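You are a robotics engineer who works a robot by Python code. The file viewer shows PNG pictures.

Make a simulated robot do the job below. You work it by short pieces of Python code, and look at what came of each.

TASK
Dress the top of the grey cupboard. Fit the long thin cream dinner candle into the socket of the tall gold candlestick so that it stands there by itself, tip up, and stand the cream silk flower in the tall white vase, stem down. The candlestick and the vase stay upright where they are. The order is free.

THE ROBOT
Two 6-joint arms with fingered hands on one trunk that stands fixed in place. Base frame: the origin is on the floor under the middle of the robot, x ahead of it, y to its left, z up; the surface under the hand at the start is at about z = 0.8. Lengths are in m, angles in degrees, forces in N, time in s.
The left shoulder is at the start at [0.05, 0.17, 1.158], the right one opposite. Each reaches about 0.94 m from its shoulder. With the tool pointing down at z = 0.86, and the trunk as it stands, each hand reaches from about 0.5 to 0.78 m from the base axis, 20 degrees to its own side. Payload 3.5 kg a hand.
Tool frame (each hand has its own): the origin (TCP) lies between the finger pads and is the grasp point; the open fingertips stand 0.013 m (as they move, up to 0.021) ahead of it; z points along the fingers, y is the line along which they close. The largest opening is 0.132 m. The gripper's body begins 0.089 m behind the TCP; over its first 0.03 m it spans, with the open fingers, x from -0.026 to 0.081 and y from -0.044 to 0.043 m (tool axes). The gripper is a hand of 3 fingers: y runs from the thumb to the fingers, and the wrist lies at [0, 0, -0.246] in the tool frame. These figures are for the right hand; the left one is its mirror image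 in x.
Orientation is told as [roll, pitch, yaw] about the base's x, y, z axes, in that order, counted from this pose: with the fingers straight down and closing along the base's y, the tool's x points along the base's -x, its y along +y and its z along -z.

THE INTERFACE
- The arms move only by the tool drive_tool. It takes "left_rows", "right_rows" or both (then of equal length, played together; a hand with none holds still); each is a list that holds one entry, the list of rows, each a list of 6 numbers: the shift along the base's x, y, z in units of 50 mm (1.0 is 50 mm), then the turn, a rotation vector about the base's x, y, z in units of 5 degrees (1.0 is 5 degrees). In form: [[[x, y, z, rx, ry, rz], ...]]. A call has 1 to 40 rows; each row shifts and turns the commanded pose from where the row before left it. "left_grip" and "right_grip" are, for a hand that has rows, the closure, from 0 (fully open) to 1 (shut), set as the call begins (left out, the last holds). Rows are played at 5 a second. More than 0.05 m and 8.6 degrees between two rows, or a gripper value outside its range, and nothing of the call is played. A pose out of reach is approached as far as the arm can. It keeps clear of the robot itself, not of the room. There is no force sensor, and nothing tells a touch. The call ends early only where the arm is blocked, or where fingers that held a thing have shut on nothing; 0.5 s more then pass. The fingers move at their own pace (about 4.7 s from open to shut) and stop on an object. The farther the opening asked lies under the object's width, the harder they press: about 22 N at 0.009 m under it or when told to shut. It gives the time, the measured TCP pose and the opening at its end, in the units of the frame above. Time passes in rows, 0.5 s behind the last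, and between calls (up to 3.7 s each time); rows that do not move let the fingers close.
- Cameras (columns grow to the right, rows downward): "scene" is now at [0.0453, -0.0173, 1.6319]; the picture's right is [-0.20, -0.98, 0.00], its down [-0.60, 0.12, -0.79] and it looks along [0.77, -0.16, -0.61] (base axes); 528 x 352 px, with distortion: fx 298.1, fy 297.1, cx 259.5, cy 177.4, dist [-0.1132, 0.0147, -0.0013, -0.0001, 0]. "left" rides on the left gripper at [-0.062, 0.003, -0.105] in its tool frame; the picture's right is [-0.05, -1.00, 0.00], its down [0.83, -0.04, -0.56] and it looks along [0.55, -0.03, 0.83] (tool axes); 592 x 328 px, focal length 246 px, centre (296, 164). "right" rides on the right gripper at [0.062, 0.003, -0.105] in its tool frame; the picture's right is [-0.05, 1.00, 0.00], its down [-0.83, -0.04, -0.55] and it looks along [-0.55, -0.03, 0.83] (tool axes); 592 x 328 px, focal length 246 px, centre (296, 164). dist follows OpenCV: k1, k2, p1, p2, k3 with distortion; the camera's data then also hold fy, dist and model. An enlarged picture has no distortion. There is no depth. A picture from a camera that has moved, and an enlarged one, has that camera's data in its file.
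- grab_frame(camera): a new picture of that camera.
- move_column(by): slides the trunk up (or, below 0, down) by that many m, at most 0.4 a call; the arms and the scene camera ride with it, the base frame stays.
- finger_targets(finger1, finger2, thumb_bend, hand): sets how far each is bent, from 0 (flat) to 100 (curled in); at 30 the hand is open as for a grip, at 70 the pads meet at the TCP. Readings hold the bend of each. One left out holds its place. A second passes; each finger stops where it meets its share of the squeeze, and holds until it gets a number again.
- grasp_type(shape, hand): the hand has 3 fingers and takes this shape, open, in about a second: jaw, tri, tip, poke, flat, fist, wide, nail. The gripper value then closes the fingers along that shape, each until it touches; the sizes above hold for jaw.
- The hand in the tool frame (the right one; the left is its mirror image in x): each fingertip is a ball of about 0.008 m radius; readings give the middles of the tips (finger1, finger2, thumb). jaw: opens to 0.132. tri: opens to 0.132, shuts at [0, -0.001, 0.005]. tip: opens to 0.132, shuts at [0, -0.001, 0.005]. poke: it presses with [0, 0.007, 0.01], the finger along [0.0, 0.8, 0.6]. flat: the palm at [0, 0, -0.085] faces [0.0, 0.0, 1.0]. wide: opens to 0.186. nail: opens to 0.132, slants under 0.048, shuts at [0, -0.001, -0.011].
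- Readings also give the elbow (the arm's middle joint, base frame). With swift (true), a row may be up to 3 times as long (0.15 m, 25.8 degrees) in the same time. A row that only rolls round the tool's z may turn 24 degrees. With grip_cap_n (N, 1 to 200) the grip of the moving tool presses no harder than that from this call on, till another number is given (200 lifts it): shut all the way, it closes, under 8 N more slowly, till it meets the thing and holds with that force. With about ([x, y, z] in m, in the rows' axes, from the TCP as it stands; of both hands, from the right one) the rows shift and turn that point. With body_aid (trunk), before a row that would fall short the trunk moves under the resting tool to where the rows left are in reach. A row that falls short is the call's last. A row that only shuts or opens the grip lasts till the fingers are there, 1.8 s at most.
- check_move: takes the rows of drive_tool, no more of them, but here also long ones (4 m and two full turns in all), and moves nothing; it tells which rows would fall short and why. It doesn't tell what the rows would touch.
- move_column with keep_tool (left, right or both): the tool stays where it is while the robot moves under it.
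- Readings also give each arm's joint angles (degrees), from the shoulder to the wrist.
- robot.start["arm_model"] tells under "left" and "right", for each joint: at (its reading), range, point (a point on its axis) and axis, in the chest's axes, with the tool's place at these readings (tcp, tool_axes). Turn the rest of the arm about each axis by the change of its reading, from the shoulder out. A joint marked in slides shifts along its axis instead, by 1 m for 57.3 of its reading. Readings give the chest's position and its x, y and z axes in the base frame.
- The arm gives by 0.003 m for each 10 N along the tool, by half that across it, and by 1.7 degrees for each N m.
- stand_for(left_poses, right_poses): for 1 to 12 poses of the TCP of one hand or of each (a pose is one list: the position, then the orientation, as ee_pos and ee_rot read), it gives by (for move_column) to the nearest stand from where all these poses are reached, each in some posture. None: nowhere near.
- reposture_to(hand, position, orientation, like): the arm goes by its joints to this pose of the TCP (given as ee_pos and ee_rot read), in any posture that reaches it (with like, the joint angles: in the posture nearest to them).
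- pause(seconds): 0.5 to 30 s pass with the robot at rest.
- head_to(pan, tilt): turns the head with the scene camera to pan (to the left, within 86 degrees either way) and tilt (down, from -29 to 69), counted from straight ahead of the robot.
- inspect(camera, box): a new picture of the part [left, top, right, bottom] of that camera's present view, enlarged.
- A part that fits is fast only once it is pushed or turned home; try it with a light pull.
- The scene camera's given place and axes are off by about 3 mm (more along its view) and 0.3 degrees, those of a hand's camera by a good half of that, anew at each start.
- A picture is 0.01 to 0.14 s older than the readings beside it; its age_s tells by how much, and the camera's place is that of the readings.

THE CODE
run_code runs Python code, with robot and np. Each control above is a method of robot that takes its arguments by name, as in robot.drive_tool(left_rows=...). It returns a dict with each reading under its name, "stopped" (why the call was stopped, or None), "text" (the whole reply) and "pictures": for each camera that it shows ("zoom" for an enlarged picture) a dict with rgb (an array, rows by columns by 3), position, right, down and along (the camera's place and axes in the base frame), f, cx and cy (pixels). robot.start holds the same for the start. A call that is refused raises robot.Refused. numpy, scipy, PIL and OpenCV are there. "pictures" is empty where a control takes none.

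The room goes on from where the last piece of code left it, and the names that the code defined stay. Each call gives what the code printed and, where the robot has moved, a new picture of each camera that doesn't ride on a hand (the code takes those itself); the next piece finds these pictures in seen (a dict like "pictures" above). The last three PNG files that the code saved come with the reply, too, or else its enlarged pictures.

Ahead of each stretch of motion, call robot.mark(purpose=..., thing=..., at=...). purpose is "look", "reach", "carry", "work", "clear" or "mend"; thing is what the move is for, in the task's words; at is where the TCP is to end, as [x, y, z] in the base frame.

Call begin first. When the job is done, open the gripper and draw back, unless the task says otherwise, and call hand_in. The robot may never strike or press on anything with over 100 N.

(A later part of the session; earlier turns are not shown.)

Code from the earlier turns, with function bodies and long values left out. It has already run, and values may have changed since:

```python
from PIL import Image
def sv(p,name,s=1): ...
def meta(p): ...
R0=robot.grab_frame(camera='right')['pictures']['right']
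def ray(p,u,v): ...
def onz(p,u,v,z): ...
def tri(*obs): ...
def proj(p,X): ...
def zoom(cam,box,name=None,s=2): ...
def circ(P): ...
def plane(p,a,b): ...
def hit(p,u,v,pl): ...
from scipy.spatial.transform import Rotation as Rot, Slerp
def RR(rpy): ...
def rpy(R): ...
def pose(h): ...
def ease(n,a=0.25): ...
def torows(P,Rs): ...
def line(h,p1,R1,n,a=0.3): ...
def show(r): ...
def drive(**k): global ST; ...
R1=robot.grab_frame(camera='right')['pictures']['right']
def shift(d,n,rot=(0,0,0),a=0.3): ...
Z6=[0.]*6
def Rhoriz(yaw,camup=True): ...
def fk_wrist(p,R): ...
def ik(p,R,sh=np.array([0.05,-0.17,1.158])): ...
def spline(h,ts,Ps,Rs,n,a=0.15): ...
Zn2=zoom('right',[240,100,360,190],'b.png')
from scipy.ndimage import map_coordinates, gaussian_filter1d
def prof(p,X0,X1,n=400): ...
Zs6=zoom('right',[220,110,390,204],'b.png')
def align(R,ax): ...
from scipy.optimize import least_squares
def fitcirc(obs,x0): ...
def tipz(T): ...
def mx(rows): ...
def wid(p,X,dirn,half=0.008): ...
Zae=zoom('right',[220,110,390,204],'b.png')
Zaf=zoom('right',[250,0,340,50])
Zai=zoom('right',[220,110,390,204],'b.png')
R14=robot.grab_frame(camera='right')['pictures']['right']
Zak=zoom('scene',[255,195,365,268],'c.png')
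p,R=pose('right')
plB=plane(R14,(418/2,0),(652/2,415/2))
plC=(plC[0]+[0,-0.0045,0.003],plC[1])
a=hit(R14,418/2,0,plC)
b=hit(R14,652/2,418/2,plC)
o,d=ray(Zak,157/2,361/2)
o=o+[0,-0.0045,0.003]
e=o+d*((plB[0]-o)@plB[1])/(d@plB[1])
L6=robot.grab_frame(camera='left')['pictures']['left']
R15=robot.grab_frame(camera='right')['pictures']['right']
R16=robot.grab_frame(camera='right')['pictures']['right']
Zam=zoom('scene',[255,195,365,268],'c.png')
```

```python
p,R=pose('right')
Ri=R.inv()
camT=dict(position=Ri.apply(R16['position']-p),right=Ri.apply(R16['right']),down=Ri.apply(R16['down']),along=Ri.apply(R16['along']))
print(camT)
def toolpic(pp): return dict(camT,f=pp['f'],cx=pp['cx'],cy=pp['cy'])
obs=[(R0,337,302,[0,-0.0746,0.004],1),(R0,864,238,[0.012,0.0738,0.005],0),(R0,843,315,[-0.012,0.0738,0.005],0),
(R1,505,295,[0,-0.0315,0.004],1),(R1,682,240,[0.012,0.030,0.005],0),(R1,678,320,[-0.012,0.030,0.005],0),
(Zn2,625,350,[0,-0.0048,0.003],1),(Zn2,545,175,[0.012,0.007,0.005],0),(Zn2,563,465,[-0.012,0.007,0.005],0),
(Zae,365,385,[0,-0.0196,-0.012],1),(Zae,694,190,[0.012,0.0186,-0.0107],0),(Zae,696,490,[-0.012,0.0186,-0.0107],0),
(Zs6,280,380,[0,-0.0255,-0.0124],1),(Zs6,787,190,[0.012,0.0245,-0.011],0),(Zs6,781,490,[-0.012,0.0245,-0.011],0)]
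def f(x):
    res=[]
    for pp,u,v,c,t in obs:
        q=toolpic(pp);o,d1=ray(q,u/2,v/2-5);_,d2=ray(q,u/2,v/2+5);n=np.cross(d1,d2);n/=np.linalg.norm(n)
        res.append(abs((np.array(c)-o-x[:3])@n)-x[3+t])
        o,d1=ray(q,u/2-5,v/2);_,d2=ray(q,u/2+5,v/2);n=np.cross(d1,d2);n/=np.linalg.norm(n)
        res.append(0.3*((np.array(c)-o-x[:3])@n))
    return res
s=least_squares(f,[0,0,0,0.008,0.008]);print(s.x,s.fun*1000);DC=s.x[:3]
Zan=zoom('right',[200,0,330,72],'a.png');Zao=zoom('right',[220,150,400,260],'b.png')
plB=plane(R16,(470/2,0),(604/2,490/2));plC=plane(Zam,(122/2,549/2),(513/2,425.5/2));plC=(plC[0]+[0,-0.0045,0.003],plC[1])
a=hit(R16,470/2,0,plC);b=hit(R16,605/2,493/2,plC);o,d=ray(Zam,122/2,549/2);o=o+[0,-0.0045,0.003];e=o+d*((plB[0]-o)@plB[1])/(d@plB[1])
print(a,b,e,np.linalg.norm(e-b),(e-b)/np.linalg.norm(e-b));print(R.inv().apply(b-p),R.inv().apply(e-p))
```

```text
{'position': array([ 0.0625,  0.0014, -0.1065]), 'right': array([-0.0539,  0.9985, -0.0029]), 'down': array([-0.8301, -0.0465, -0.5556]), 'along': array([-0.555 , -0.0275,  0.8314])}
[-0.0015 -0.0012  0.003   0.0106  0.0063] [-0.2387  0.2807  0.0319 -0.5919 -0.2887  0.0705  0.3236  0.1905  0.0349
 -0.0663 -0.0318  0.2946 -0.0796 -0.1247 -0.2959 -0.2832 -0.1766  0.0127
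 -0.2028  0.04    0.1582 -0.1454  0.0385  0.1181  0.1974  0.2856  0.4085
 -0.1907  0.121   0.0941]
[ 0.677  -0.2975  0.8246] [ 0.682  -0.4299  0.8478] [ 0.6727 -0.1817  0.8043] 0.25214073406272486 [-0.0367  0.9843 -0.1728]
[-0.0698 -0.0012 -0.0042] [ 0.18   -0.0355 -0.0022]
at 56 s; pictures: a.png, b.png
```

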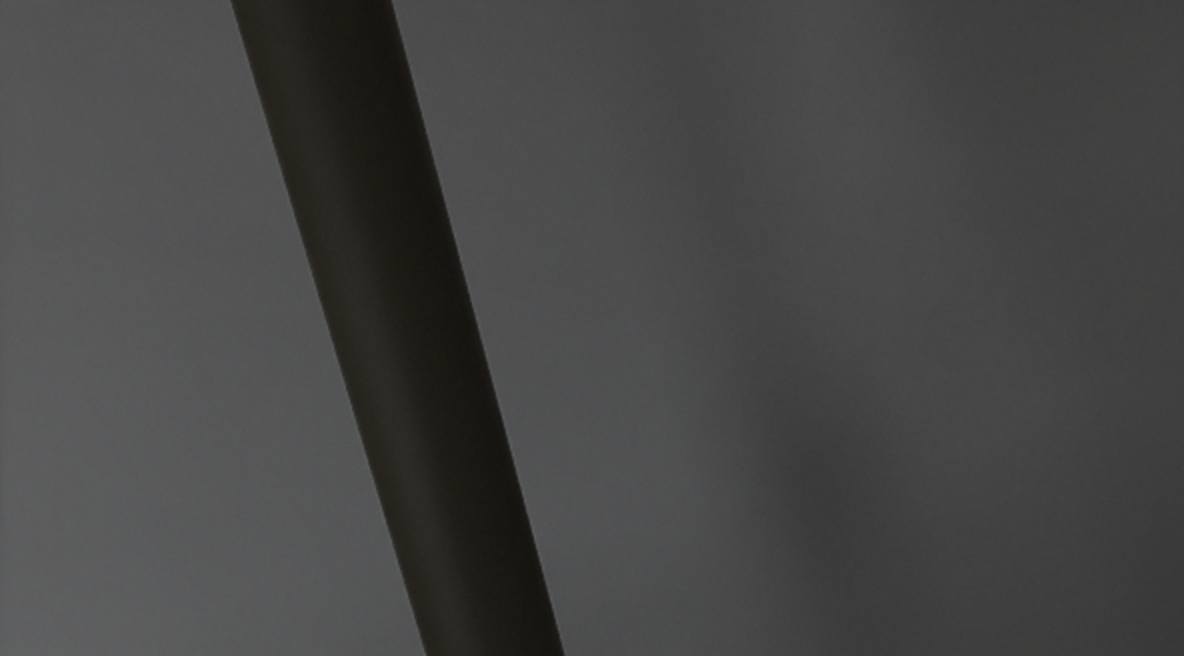

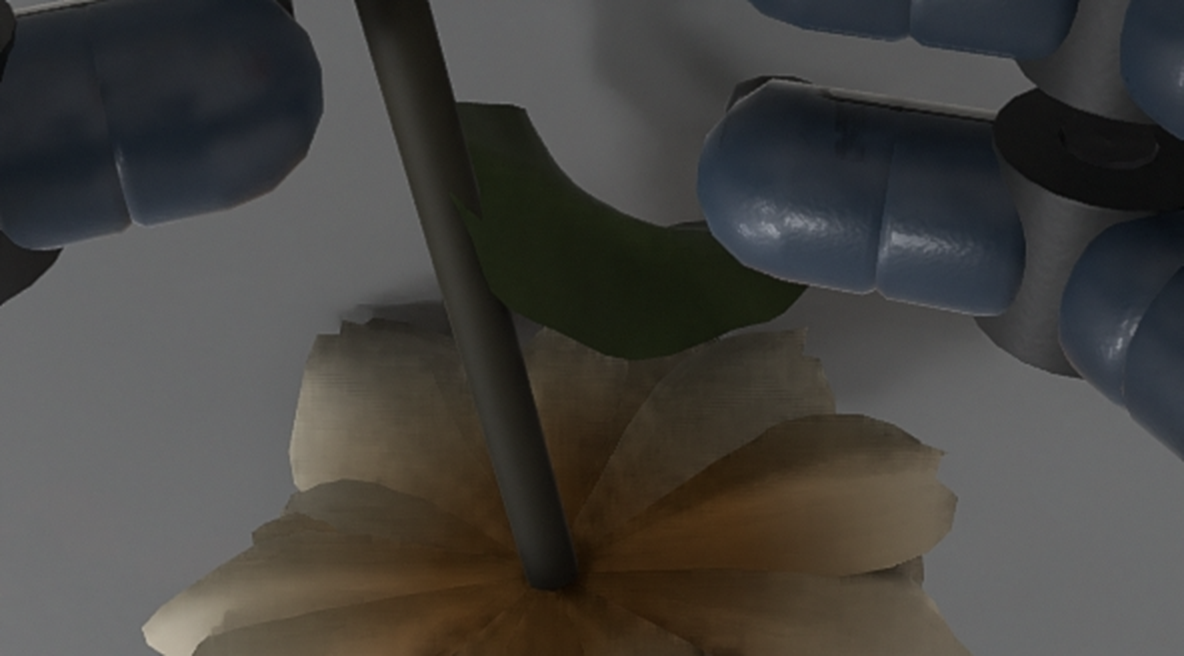

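```python
def stem_edges(pp,v,u0,u1):
    g=pp['rgb'].astype(float).mean(2)[v];us=np.arange(u0,u1,0.1)
    gg=map_coordinates(g,[us],order=3);d=gaussian_filter1d(gg,6,order=1)
    return us[d.argmin()]+.5,us[d.argmax()]+.5
def stemD(pp,v,u0,u1,dia=0.00592):
    a,b=stem_edges(pp,v,u0,u1);q=toolpic(pp);d1=ray(q,a,v+.5)[1];d2=ray(q,b,v+.5)[1]
    w=abs(d2[1]/d2[2]-d1[1]/d1[2]);return round(float(dia/w),4)
print('Zaf',[stemD(Zaf,v,150,380) for v in (20,100,200,300)])
print('Zae',[stemD(Zae,v,205,300) for v in (10,50,100,150,200)])
print('Zai',[stemD(Zai,v,200,272) for v in (5,15,25,35)])
print('Zan',[stemD(Zan,v,90,320) for v in (20,100,200,300)])
sd=(e-b)/np.linalg.norm(e-b);zt=np.array([0,0,-1.]);zt-=sd*(zt@sd);zt/=np.linalg.norm(zt)
Rf=Rot.from_matrix(np.c_[sd,np.cross(zt,sd),zt]);print(rpy(Rf))
G=b+sd*0.074+R.apply([0,0.0012,0.003]); pg=G-Rf.apply([0,-0.0015,-0.012]);print(pg,R.inv().apply(pg-p))
r=drive(right_rows=line('right',pg,Rf,4))
R17=robot.grab_frame(camera='right')['pictures']['right'];sv(R17,'a.png',2)
Zap=zoom('right',[220,110,390,204],'b.png');Zaq=zoom('right',[250,0,340,50])
print([stemD(Zaq,v,150,380) for v in (20,100,200,300)],[stemD(Zap,v,205,305) for v in (10,50,100,150,200)])
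```

```text
Zaf [0.0946, 0.0942, 0.0943, 0.0943]
Zae [0.0948, 0.0954, 0.0953, 0.0955, 0.0958]
Zai [0.0986, 0.0983, 0.098, 0.0978]
Zan [0.0995, 0.0996, 0.0997, 0.1001]
[ -0.      -9.9514 -87.8633]
[ 0.682  -0.3597  0.8203] [ 0.0037 -0.0083  0.0113]
stopped None
time_s 56.8
left_ee_pos [0.5992, 0.4197, 1.0813]
right_ee_pos [0.6813, -0.3591, 0.8207]
right_ee_rot [0.1, -10.1, -87.8]
right_width 0.0275
right_bend [66.0, 66.0, 50.0]
right_fingertips [[0.0116, 0.0229, -0.0105], [-0.0114, 0.022, -0.0109], [0.0003, -0.0234, -0.0125]]
right_joint angles [13.1, 81.8, 0.0, 13.3, -9.9, -79.1, -13.5]
chest position [0.0003, 0.0008, 1.1566]
[0.6151, 0.1497, 0.0917, 0.0917] [0.0931, 0.0933, 0.0937, 0.0934, 0.0937]
at 57 s; pictures: scene, a.png, b.png
```

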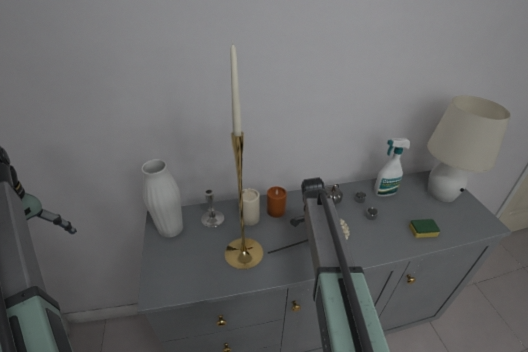

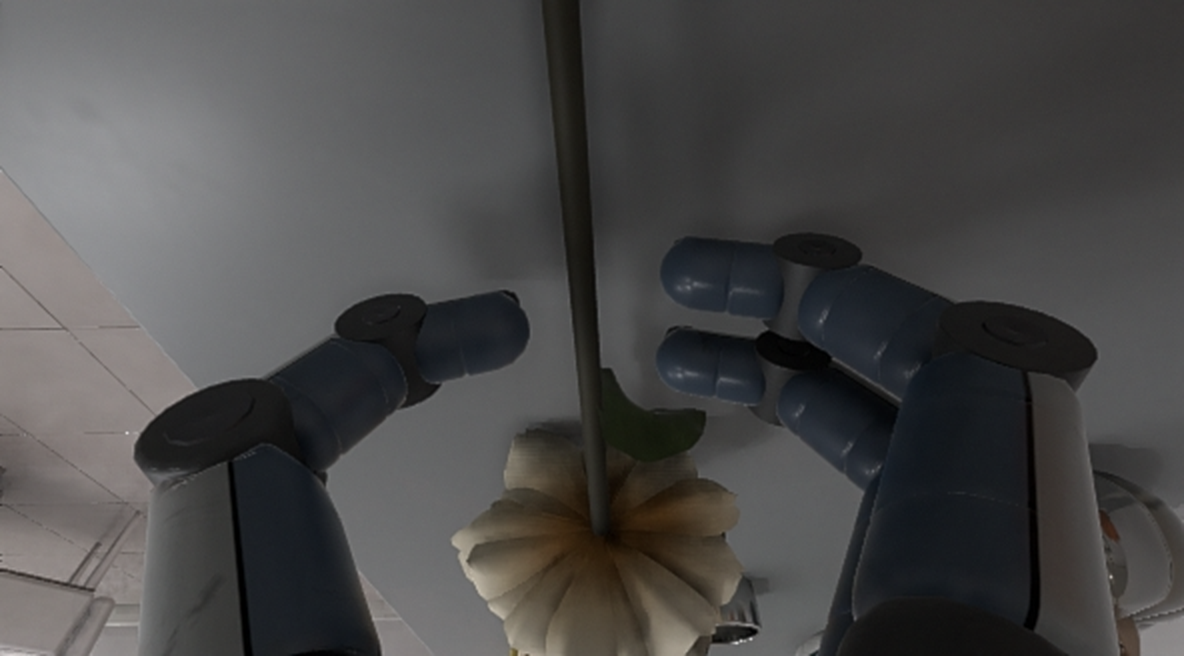

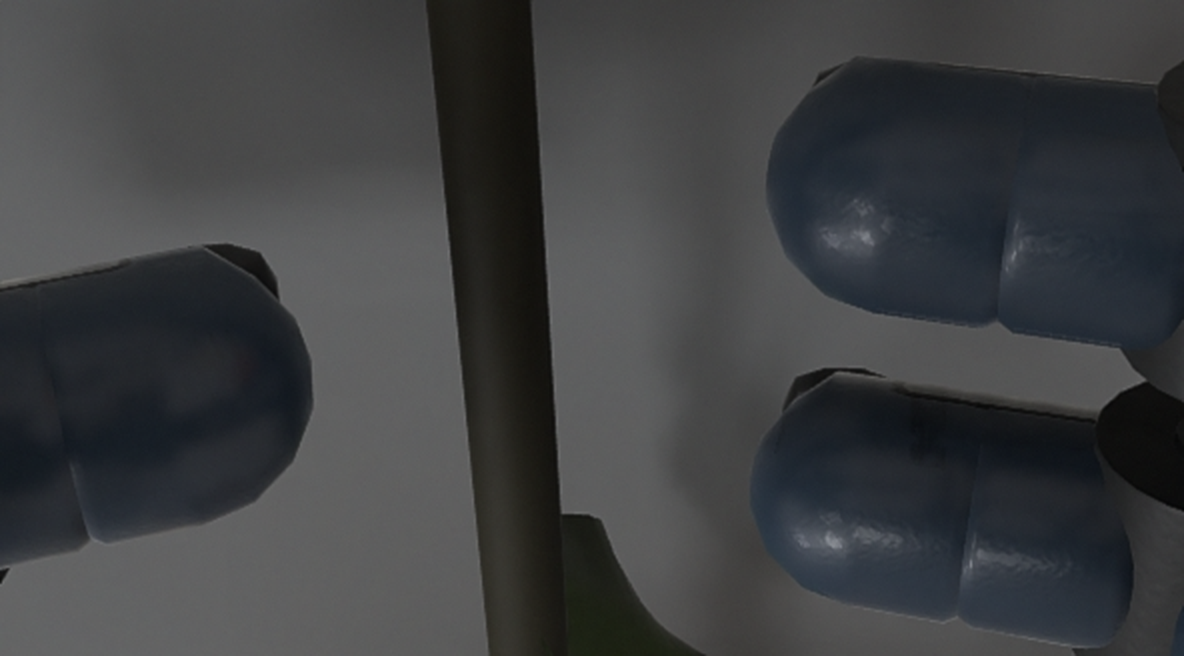

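```python
r=drive(right_rows=[Z6]*7,right_grip=1.0,grip_cap_n=10)
R18=robot.grab_frame(camera='right')['pictures']['right'];sv(R18,'a.png',2)
Zar=zoom('right',[250,125,340,195]);Image.fromarray((255*(Zar['rgb']/255.)**0.6).astype('uint8')).resize((1184,656),Image.LANCZOS).save('b.png')
```

```text
stopped None
time_s 59.8
left_ee_pos [0.5992, 0.4197, 1.0813]
right_ee_pos [0.6813, -0.3593, 0.8206]
right_ee_rot [0.1, -10.1, -87.8]
right_width 0.0012
right_bend [75.0, 75.0, 89.0]
right_fingertips [[0.0115, 0.007, -0.011], [-0.0117, 0.0073, -0.0116], [-0.0003, -0.011, -0.0128]]
right_joint angles [13.1, 81.8, 0.0, 13.3, -9.8, -79.1, -13.6]
chest position [0.0003, 0.0008, 1.1566]
at 60 s; pictures: scene, a.png, b.png
```

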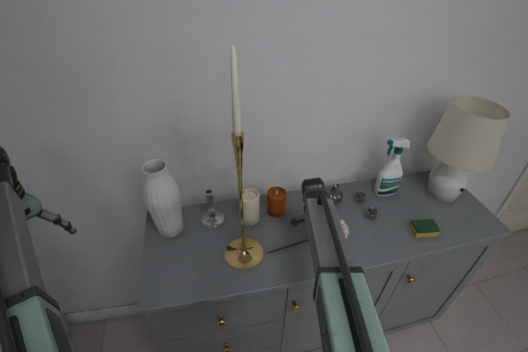

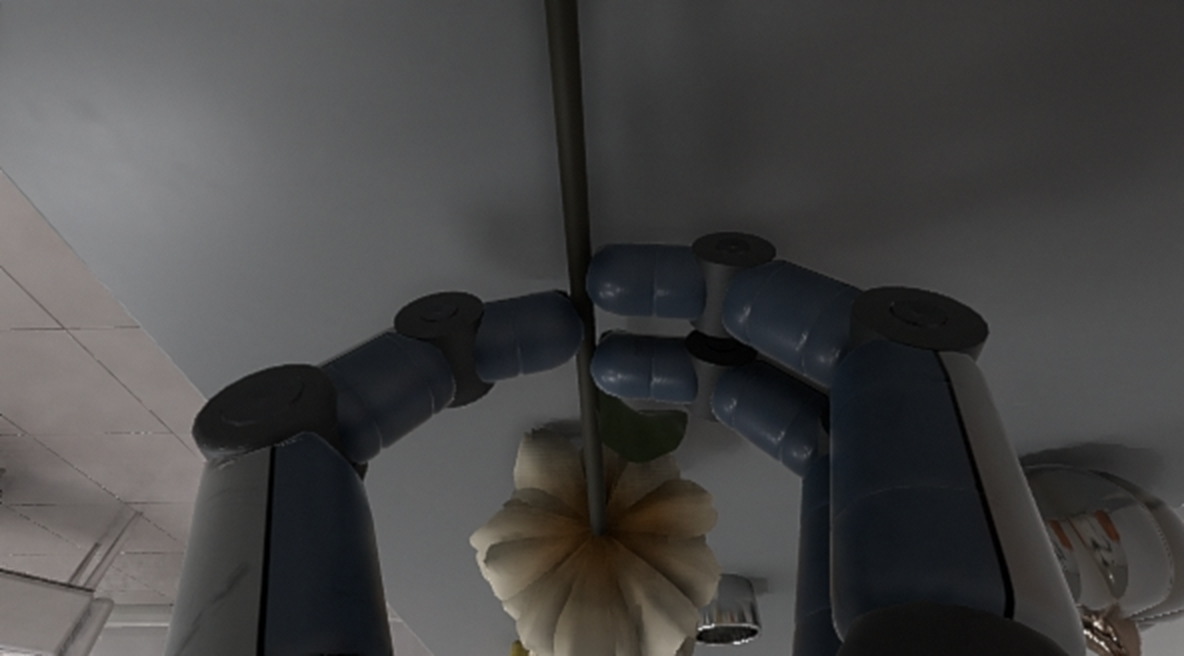

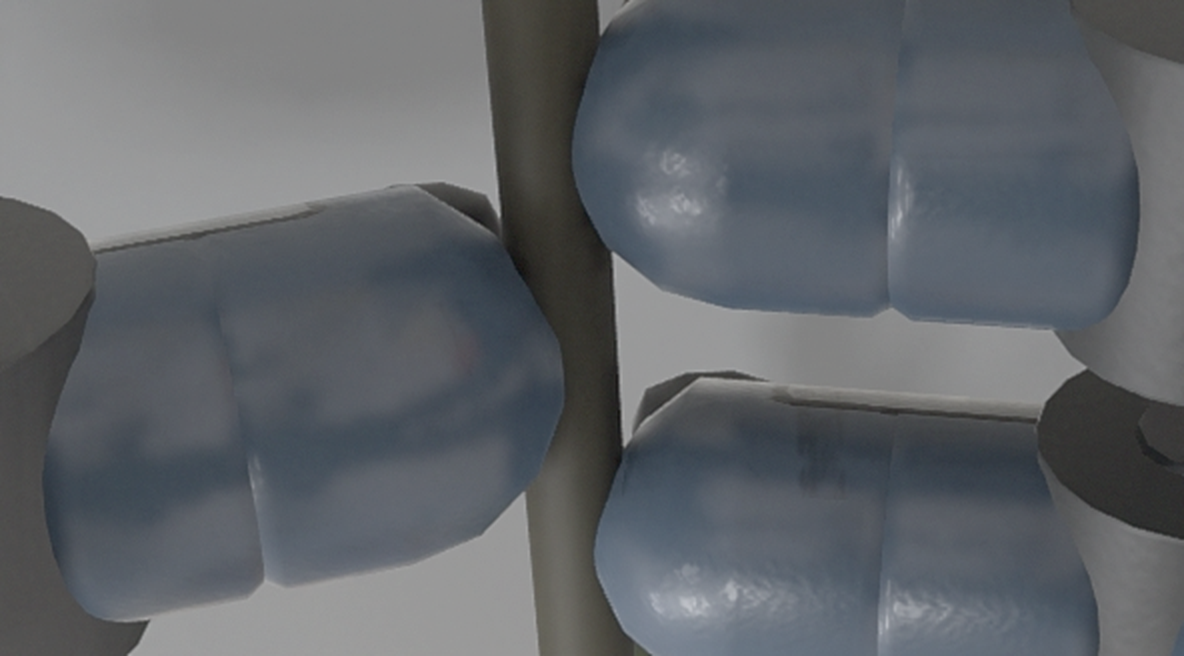

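```python
robot.mark(purpose='carry',thing='cream silk flower',at=[0.866,0.151,1.12])
r=drive(right_rows=[[0,0,z/0.05,0,0,0] for z in (0.003,0.006,0.008,0.008,0.005)])
R19=robot.grab_frame(camera='right')['pictures']['right'];sv(R19,'a.png',2)
def gz(box,name):
    z=zoom('right',box);Image.fromarray((255*(z['rgb']/255.)**0.6).astype('uint8')).resize((1184,656),Image.LANCZOS).save(name);return z
Zas=gz([250,125,340,195],'b.png');Zat=zoom('scene',[255,195,365,268],'c.png')
```

```text
stopped None
time_s 61.4
left_ee_pos [0.5992, 0.4197, 1.0813]
right_ee_pos [0.6816, -0.3581, 0.8512]
right_ee_rot [0.1, -10.0, -87.8]
right_width 0.001
right_bend [75.0, 75.0, 89.0]
right_fingertips [[0.0116, 0.0063, -0.0107], [-0.0124, 0.0058, -0.0106], [-0.0003, -0.011, -0.0128]]
right_joint angles [13.0, 84.4, 0.0, 13.1, -9.7, -81.7, -14.0]
chest position [0.0003, 0.0008, 1.1566]
at 61 s; pictures: scene, a.png, b.png, c.png
```

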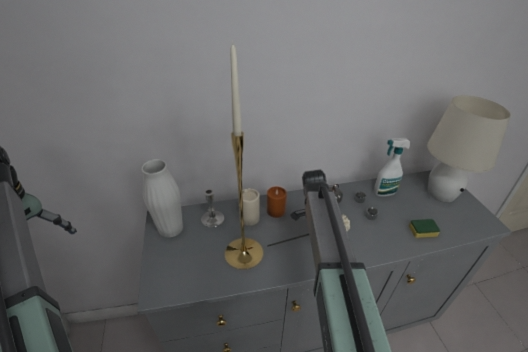

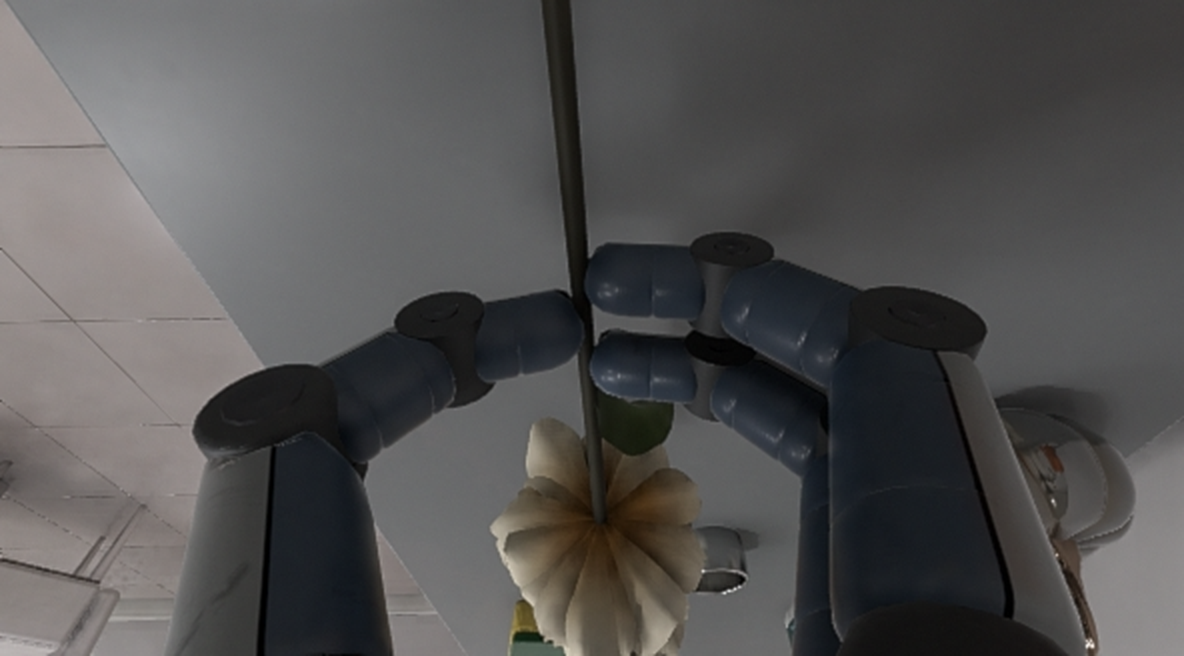

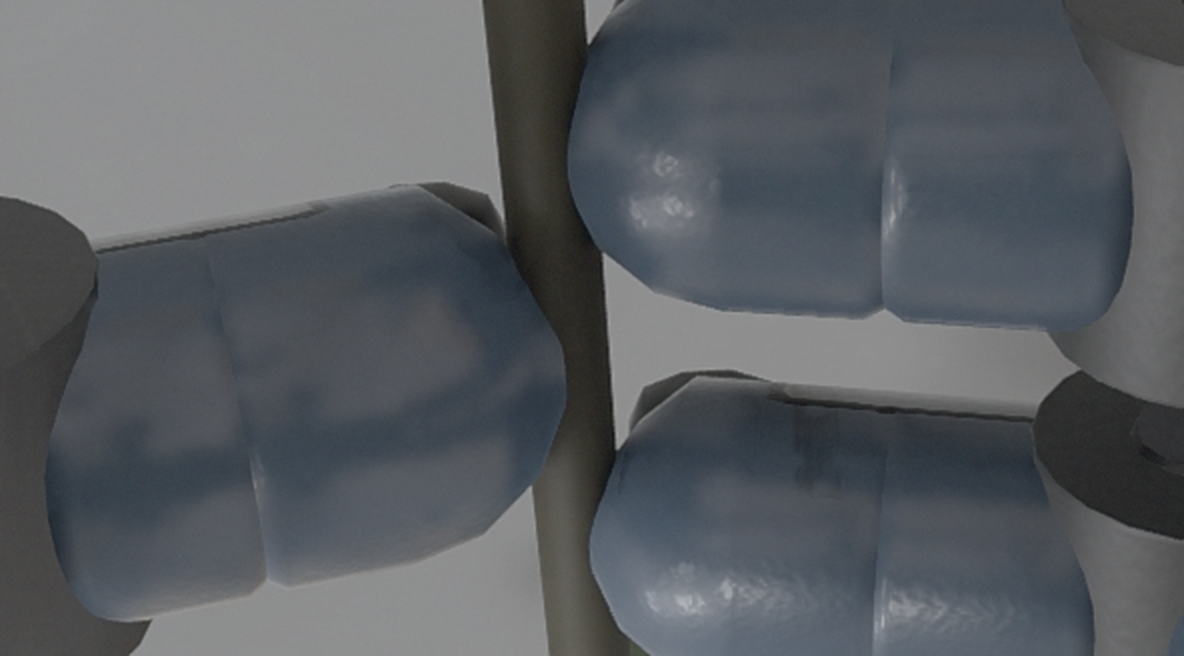

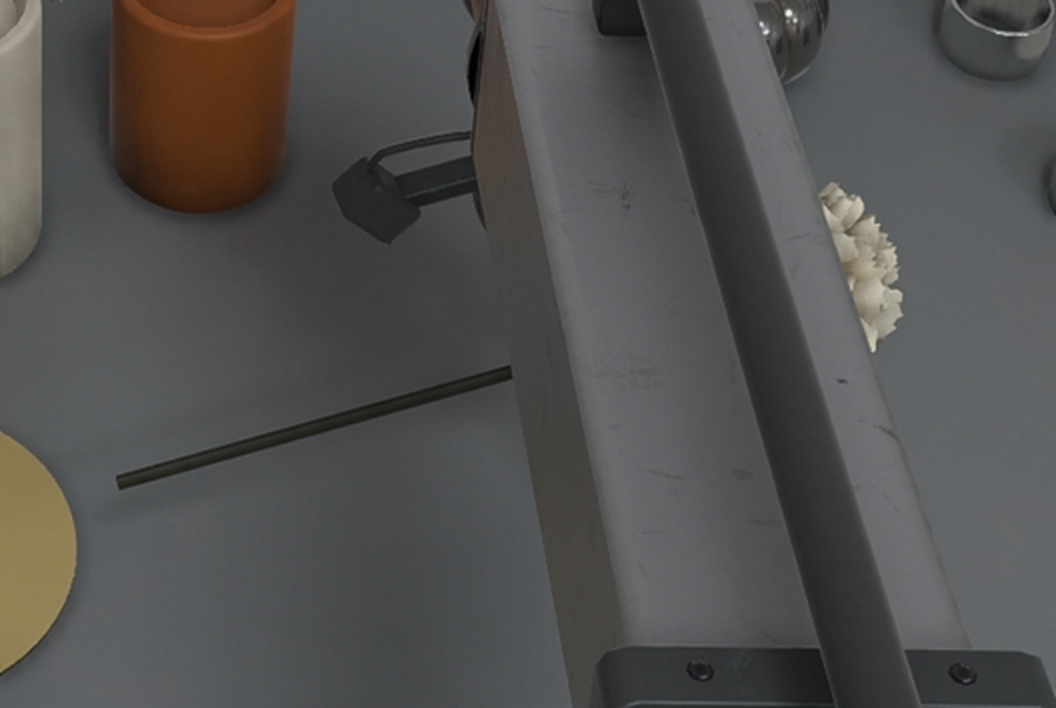

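```python
p,R=pose('right')
plB=plane(R19,(556/2,0),(600/2,518/2));plC=plane(Zat,(119/2,483/2),(511/2,372/2));plC=(plC[0]+[0,-0.0045,0.003],plC[1])
b=hit(R19,600/2,519/2,plC);o,d=ray(Zat,119/2,483/2);o=o+[0,-0.0045,0.003];e=o+d*((plB[0]-o)@plB[1])/(d@plB[1])
hb=R.inv().apply(b-p);et=R.inv().apply(e-p);print(hb,et,np.linalg.norm(hb-et))
fax=(hb-et)/np.linalg.norm(hb-et)
RV=lambda yaw: align(Rhoriz(yaw,False),fax)
def report(P,Rs,k=2):
    C=np.array([0.69,-0.101])
    for p,R in list(zip(P,Rs))[::k]:
        j,w=ik(p,R);E_=p+R.apply(et);H_=p+R.apply(hb+fax*0.015);cam=p+R.apply([0.07,0,-0.1]);mid=p+R.apply([0,0,-0.06])
        print(p,j,'end',E_.round(3),'dist end/head/cam/mid/wrist',[round(float(np.linalg.norm(q[:2]-C)),3) for q in (E_,H_,cam,mid,w)])
sl=Slerp([0,1],Rot.concatenate([R,RV(-55)]))
P,Rs=spline('right',[1,2.2,4],[[0.676,-0.36,0.915],[0.66,-0.365,0.99],[0.625,-0.345,1.08]],[sl(0.2),sl(0.54),sl(1.)],19,a=0.25)
report(P,Rs);rows=torows(P,Rs);print(mx(rows));print(robot.check_move(right_rows=[rows])['text'])
```

```text
[-0.0756 -0.0018 -0.0097] [ 0.1773 -0.0034 -0.0238] 0.25338595049537976
[ 0.6816 -0.3581  0.8512] [ 13.   84.3  64.9  -9.7 -81.7 -14. ] end [ 0.671 -0.18   0.844] dist end/head/cam/mid/wrist [0.081, 0.345, 0.171, 0.247, 0.215]
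[ 0.6811 -0.3583  0.8618] [ 12.3  85.   64.2 -11.8 -81.2 -13.8] end [ 0.669 -0.18   0.847] dist end/head/cam/mid/wrist [0.082, 0.344, 0.168, 0.245, 0.206]
[ 0.679  -0.359   0.8889] [ 10.3  86.6  62.3 -17.8 -79.5 -13. ] end [ 0.661 -0.184  0.854] dist end/head/cam/mid/wrist [0.088, 0.341, 0.162, 0.239, 0.182]
[ 0.6751 -0.3603  0.9214] [  7.5  88.   59.6 -26.7 -76.7 -11.7] end [ 0.651 -0.195  0.858] dist end/head/cam/mid/wrist [0.102, 0.335, 0.156, 0.233, 0.155]
[ 0.669  -0.363   0.9545] [  4.3  88.2  56.4 -38.4 -72.4  -9.3] end [ 0.64  -0.215  0.858] dist end/head/cam/mid/wrist [0.125, 0.326, 0.157, 0.228, 0.136]
[ 0.6611 -0.365   0.9859] [  1.5  87.2  53.1 -51.5 -67.9  -5.5] end [ 0.63  -0.243  0.858] dist end/head/cam/mid/wrist [0.154, 0.313, 0.164, 0.225, 0.138]
[ 0.6527 -0.3636  1.0142] [ -0.6  85.4  50.3 -64.4 -64.2  -0.8] end [ 0.624 -0.27   0.864] dist end/head/cam/mid/wrist [0.182, 0.297, 0.174, 0.223, 0.152]
[ 0.6431 -0.3589  1.0408] [ -2.2  83.   47.8 -77.9 -61.6   5. ] end [ 0.62  -0.297  0.875] dist end/head/cam/mid/wrist [0.208, 0.278, 0.185, 0.221, 0.173]
[ 0.6329 -0.3516  1.0644] [ -3.2  80.3  45.7 -91.2 -60.2  11.3] end [ 0.617 -0.32   0.889] dist end/head/cam/mid/wrist [0.231, 0.259, 0.196, 0.219, 0.195]
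[ 0.626  -0.3458  1.0782] [ -3.4  78.4  44.6 -99.6 -60.   15.5] end [ 0.615 -0.333  0.9  ] dist end/head/cam/mid/wrist [0.244, 0.247, 0.203, 0.219, 0.208]
(np.float64(0.01695230336423792), np.float64(6.796509313141374))
every row is in reach
right fingertips at the last pose, as now bent (base frame): [[0.624, -0.333, 1.067], [0.623, -0.332, 1.091], [0.608, -0.341, 1.079]]
at 61 s; pictures: scene
```

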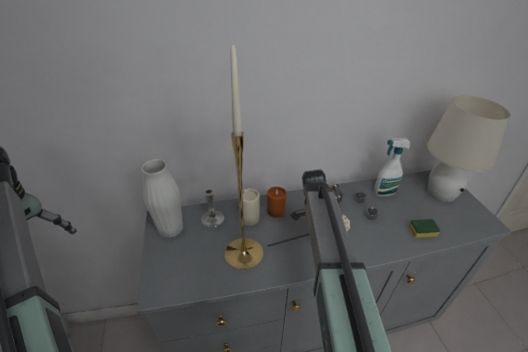

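```python
r=drive(right_rows=rows)
R20=robot.grab_frame(camera='right')['pictures']['right'];sv(R20,'a.png',2);Zau=gz([250,125,340,195],'b.png')
VASE=np.array([0.856,0.151,1.089])
pv=VASE+[0,0,0.035]-RV(-3).apply(et);print(pv)
P,Rs=spline('right',[1.4,2.7,4,5.5,7],[[0.585,-0.22,1.13],[0.565,-0.095,1.185],[0.60,0.03,1.245],[0.715,0.122,1.295],pv],[RV(-54),RV(-50),RV(-38),RV(-18),RV(-3)],30,a=0.2)
report(P,Rs);rows=torows(P,Rs);print(mx(rows));print(robot.check_move(right_rows=[rows])['text'])
```

```text
stopped None
time_s 65.9
left_ee_pos [0.599, 0.4199, 1.0813]
right_ee_pos [0.6253, -0.3447, 1.0797]
right_ee_rot [172.0, -86.7, 133.2]
right_width 0.0
right_bend [75.0, 76.0, 89.0]
right_fingertips [[0.0116, 0.0063, -0.0107], [-0.0124, 0.0058, -0.0106], [-0.0002, -0.0105, -0.0117]]
right_joint angles [-3.4, 78.2, 0.0, 1.3, -101.0, -59.7, 16.2]
chest position [0.0001, 0.001, 1.1566]
[0.87   0.1525 1.3024]
[ 0.6253 -0.3447  1.0797] [  -3.4   78.    44.4 -101.   -59.9   16.4] end [ 0.616 -0.335  0.901] dist end/head/cam/mid/wrist [0.245, 0.245, 0.204, 0.219, 0.211]
[ 0.6204 -0.3327  1.0843] [  -5.1   78.5   43.9 -100.2  -61.3   15.4] end [ 0.611 -0.323  0.906] dist end/head/cam/mid/wrist [0.235, 0.236, 0.197, 0.21, 0.213]
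[ 0.6078 -0.2993  1.0974] [ -9.7  80.   42.8 -98.2 -65.5  12.9] end [ 0.598 -0.289  0.919] dist end/head/cam/mid/wrist [0.21, 0.21, 0.182, 0.19, 0.224]
[ 0.593  -0.2526  1.1164] [-16.3  82.4  42.  -96.  -71.3   9.4] end [ 0.583 -0.243  0.938] dist end/head/cam/mid/wrist [0.177, 0.177, 0.169, 0.167, 0.245]
[ 0.5811 -0.2022  1.1375] [-23.3  85.4  42.1 -94.3 -77.3   5.8] end [ 0.571 -0.192  0.959] dist end/head/cam/mid/wrist [0.15, 0.15, 0.167, 0.154, 0.272]
[ 0.5703 -0.1497  1.1603] [-30.1  88.5  42.8 -93.4 -82.5   2.3] end [ 0.56  -0.14   0.982] dist end/head/cam/mid/wrist [0.136, 0.136, 0.18, 0.156, 0.307]
[ 0.565  -0.0968  1.1842] [-36.2  91.6  44.3 -93.1 -86.2  -1.1] end [ 0.554 -0.088  1.006] dist end/head/cam/mid/wrist [0.136, 0.136, 0.202, 0.171, 0.342]
[ 0.5726 -0.0417  1.2099] [-40.9  94.7  46.8 -92.9 -86.9  -4.2] end [ 0.561 -0.033  1.031] dist end/head/cam/mid/wrist [0.145, 0.145, 0.224, 0.189, 0.372]
[0.5911 0.0114 1.2356] [-43.9  97.4  49.6 -92.4 -84.1  -6.8] end [0.579 0.019 1.057] dist end/head/cam/mid/wrist [0.163, 0.163, 0.245, 0.209, 0.394]
[0.6164 0.0539 1.258 ] [-44.9  99.6  52.  -91.3 -78.7  -8.8] end [0.604 0.06  1.08 ] dist end/head/cam/mid/wrist [0.183, 0.183, 0.259, 0.225, 0.403]
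[0.658  0.0916 1.2799] [-43.7 101.4  54.8 -89.2 -70.  -10.6] end [0.645 0.096 1.101] dist end/head/cam/mid/wrist [0.202, 0.202, 0.264, 0.235, 0.393]
[0.707 0.119 1.294] [-41.  102.3  57.6 -86.6 -60.1 -12. ] end [0.693 0.121 1.116] dist end/head/cam/mid/wrist [0.222, 0.222, 0.262, 0.243, 0.369]
[0.7574 0.1355 1.2985] [-37.6 102.1  60.4 -84.2 -50.9 -12.7] end [0.743 0.136 1.12 ] dist end/head/cam/mid/wrist [0.243, 0.243, 0.26, 0.25, 0.339]
[0.8112 0.1476 1.3014] [-34.1 101.7  63.9 -81.7 -42.3 -13.6] end [0.797 0.147 1.123] dist end/head/cam/mid/wrist [0.27, 0.27, 0.263, 0.264, 0.307]
[0.8538 0.1521 1.3023] [-31.3 101.3  66.7 -79.8 -36.1 -14.5] end [0.84  0.151 1.124] dist end/head/cam/mid/wrist [0.293, 0.293, 0.269, 0.278, 0.283]
[0.87   0.1525 1.3024] [-30.3 101.1  67.8 -79.  -33.9 -14.9] end [0.856 0.151 1.124] dist end/head/cam/mid/wrist [0.302, 0.302, 0.272, 0.283, 0.274]
(np.float64(0.03165480983642917), np.float64(3.922564216376596))
right hand would fall short: row 6 (row 6: joint 3 at its end (1 is at the shoulder); short by 0.01 m and 0.0 degrees; another posture of the arm reaches the last pose; with body_aid the robot looks for a place from which the rows are in reach)
right fingertips at the last pose, as now bent (base frame): [[0.859, 0.159, 1.29], [0.858, 0.159, 1.314], [0.857, 0.142, 1.302]]
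at 66 s; pictures: scene, a.png, b.png
```

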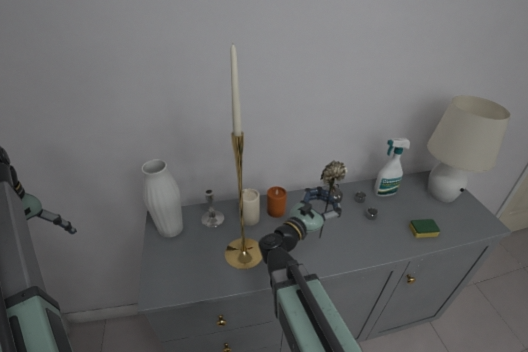

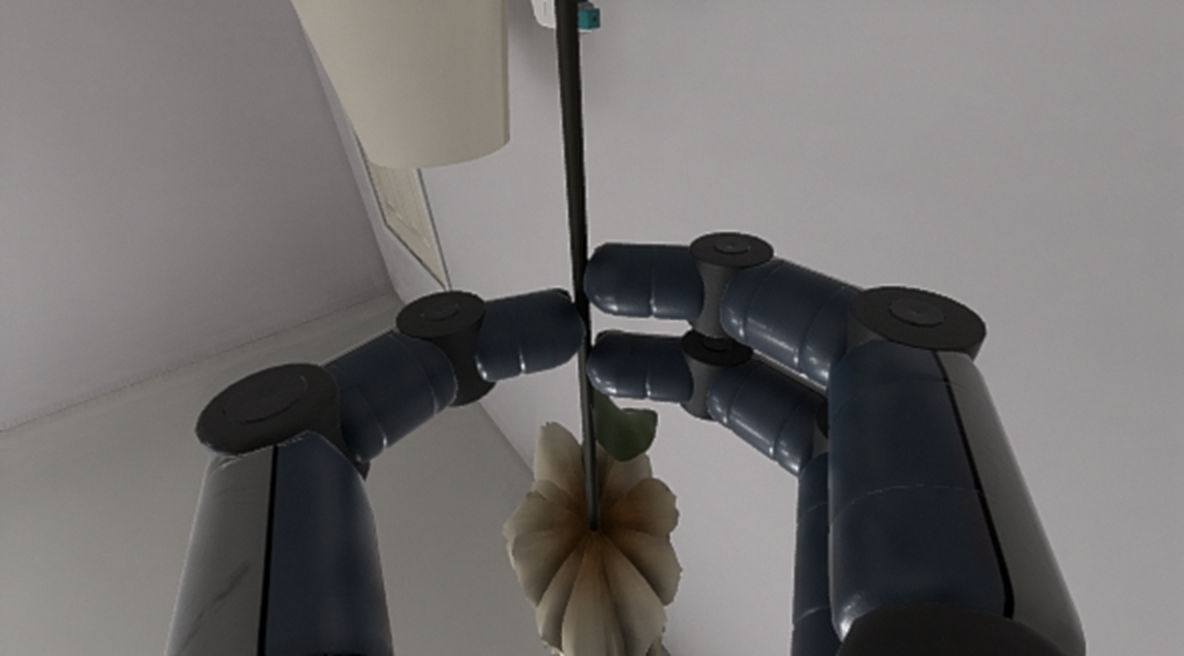

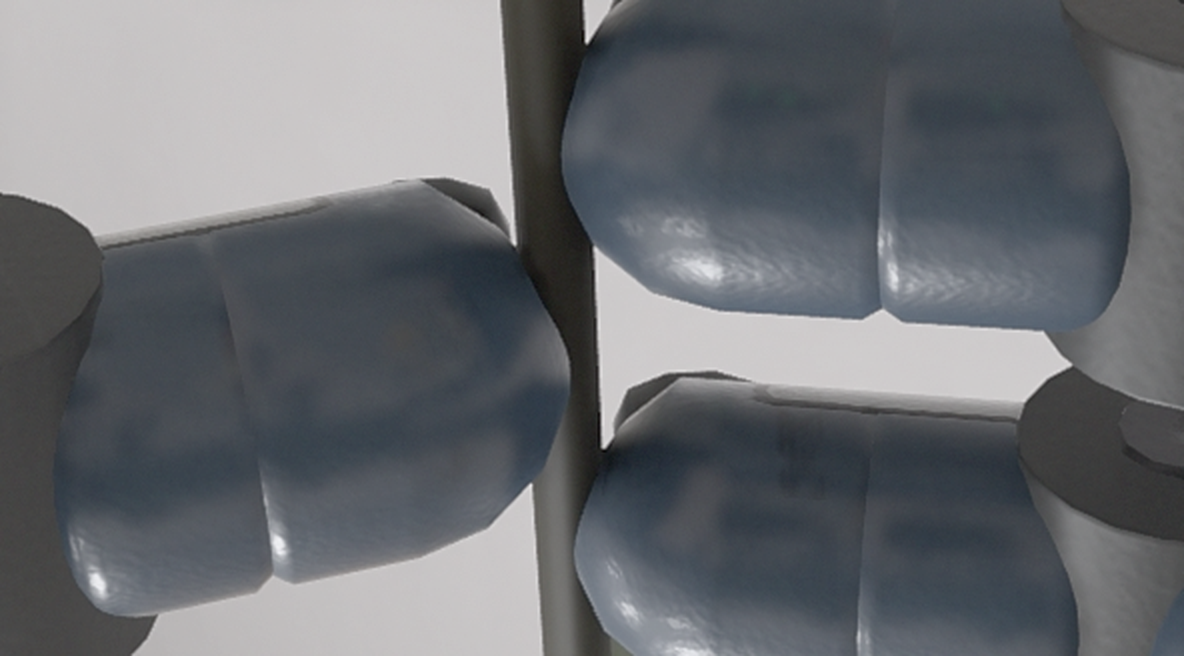

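```python
Zav=zoom('scene',[265,155,395,242],'a.png')
P,Rs=spline('right',[1.4,2.7,4,5.5,7],[[0.595,-0.22,1.13],[0.578,-0.095,1.185],[0.61,0.03,1.245],[0.72,0.122,1.295],pv],[RV(-57),RV(-52),RV(-38),RV(-18),RV(-3)],28,a=0.2)
report(P,Rs);rows=torows(P,Rs);print(mx(rows));print(robot.check_move(right_rows=[rows])['text'])
```

```text
[ 0.6253 -0.3447  1.0797] [  -3.4   78.    44.4 -101.   -59.9   16.4] end [ 0.616 -0.335  0.901] dist end/head/cam/mid/wrist [0.245, 0.245, 0.204, 0.219, 0.211]
[ 0.6212 -0.3309  1.085 ] [ -5.5  78.7  44.2 -99.8 -62.3  15. ] end [ 0.612 -0.321  0.907] dist end/head/cam/mid/wrist [0.233, 0.233, 0.194, 0.208, 0.21]
[ 0.6108 -0.2932  1.0999] [-10.9  80.6  43.9 -97.3 -68.3  11.9] end [ 0.601 -0.283  0.921] dist end/head/cam/mid/wrist [0.202, 0.202, 0.173, 0.181, 0.215]
[ 0.5991 -0.2419  1.1209] [-17.9  83.4  43.9 -95.1 -75.4   8.1] end [ 0.59  -0.231  0.942] dist end/head/cam/mid/wrist [0.165, 0.165, 0.155, 0.153, 0.234]
[ 0.589  -0.1873  1.1439] [-24.9  86.4  44.6 -93.7 -81.7   4.4] end [ 0.579 -0.177  0.966] dist end/head/cam/mid/wrist [0.134, 0.134, 0.154, 0.139, 0.265]
[ 0.5801 -0.1307  1.1688] [-31.7  89.6  45.4 -93.2 -85.8   0.9] end [ 0.57  -0.121  0.99 ] dist end/head/cam/mid/wrist [0.122, 0.122, 0.173, 0.146, 0.305]
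[ 0.5793 -0.0737  1.1949] [-37.5  92.8  47.  -93.1 -87.8  -2.4] end [ 0.569 -0.064  1.016] dist end/head/cam/mid/wrist [0.127, 0.127, 0.199, 0.166, 0.344]
[ 0.5925 -0.0141  1.2231] [-41.8  96.   49.4 -92.7 -85.7  -5.4] end [ 0.581 -0.006  1.045] dist end/head/cam/mid/wrist [0.145, 0.145, 0.226, 0.19, 0.376]
[0.6134 0.0364 1.2483] [-44.   98.6  51.6 -91.8 -80.6  -7.8] end [0.601 0.043 1.07 ] dist end/head/cam/mid/wrist [0.169, 0.169, 0.248, 0.213, 0.395]
[0.6496 0.079  1.2725] [-43.7 100.7  54.2 -90.  -72.5  -9.9] end [0.636 0.084 1.094] dist end/head/cam/mid/wrist [0.192, 0.192, 0.259, 0.229, 0.393]
[0.6987 0.1126 1.2912] [-41.5 102.1  57.2 -87.3 -62.4 -11.6] end [0.685 0.116 1.113] dist end/head/cam/mid/wrist [0.217, 0.217, 0.261, 0.24, 0.374]
[0.7499 0.1321 1.2977] [-38.1 102.1  60.1 -84.7 -52.6 -12.5] end [0.736 0.133 1.119] dist end/head/cam/mid/wrist [0.239, 0.239, 0.259, 0.248, 0.343]
[0.8058 0.1463 1.3011] [-34.5 101.8  63.5 -82.  -43.3 -13.5] end [0.792 0.146 1.123] dist end/head/cam/mid/wrist [0.267, 0.267, 0.263, 0.262, 0.31]
[0.852  0.152  1.3023] [-31.5 101.3  66.6 -79.9 -36.4 -14.5] end [0.838 0.151 1.124] dist end/head/cam/mid/wrist [0.292, 0.292, 0.269, 0.277, 0.284]
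[0.87   0.1525 1.3024] [-30.3 101.1  67.8 -79.  -33.9 -14.9] end [0.856 0.151 1.124] dist end/head/cam/mid/wrist [0.302, 0.302, 0.272, 0.283, 0.274]
(np.float64(0.03372307339007933), np.float64(4.1206565265217))
every row is in reach
right fingertips at the last pose, as now bent (base frame): [[0.859, 0.159, 1.29], [0.858, 0.159, 1.314], [0.857, 0.142, 1.302]]
at 66 s; pictures: scene, a.png
```

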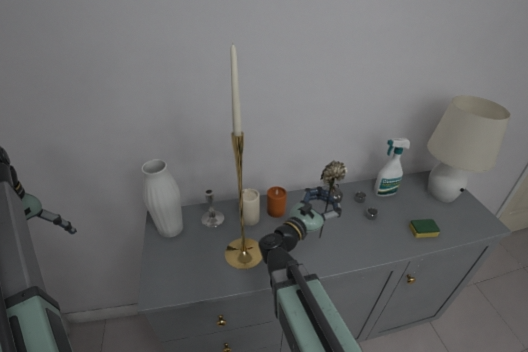

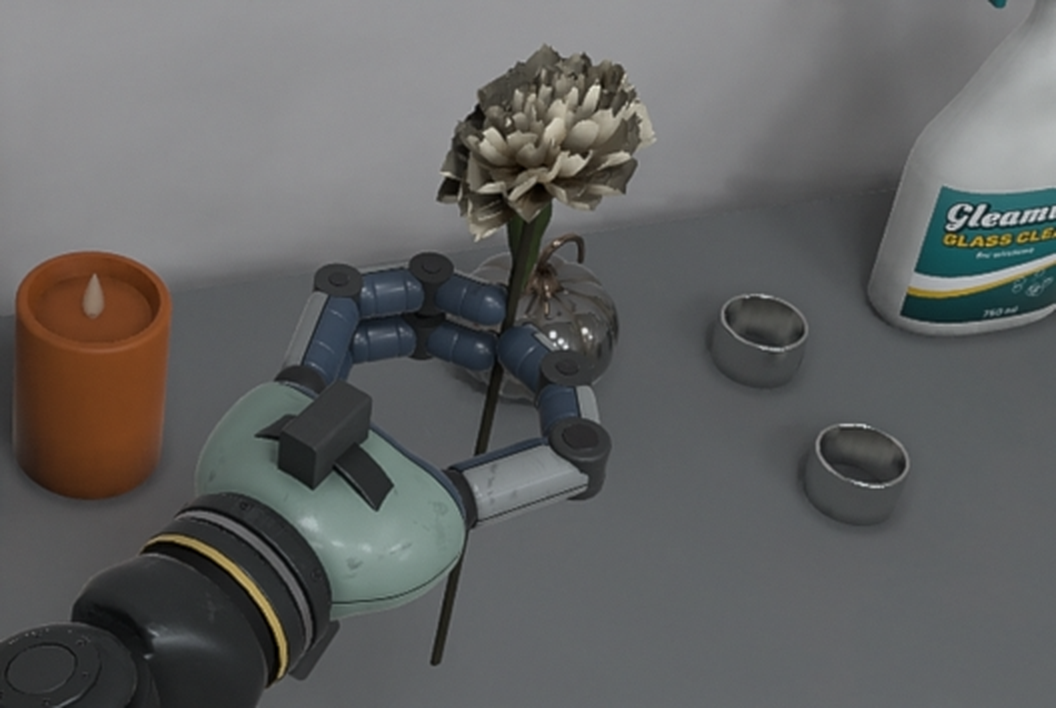

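```python
p,R=pose('right');print(proj(Zav,p+R.apply(et)+[0,0.0045,-0.003])*2)
robot.mark(purpose='carry',thing='cream silk flower',at=[float(x) for x in pv])
r=drive(right_rows=rows)
R21=robot.grab_frame(camera='right')['pictures']['right'];sv(R21,'a.png',2);Zaw=gz([250,125,340,195],'b.png')
Zax=zoom('scene',[50,55,260,196],'c.png')
```

```text
[431.5055 678.8242]
stopped None
time_s 72.1
left_ee_pos [0.6008, 0.4195, 1.0806]
right_ee_pos [0.8692, 0.1524, 1.3032]
right_ee_rot [-179.8, -87.1, 176.5]
right_width 0.0002
right_bend [75.0, 76.0, 88.0]
right_fingertips [[0.0116, 0.0063, -0.0107], [-0.0116, 0.0058, -0.012], [-0.0002, -0.0105, -0.0117]]
right_joint angles [-30.2, 101.3, 0.0, 14.7, -78.5, -34.0, -15.8]
chest position [0.0004, -0.0001, 1.1576]
at 72 s; pictures: scene, a.png, b.png, c.png
```

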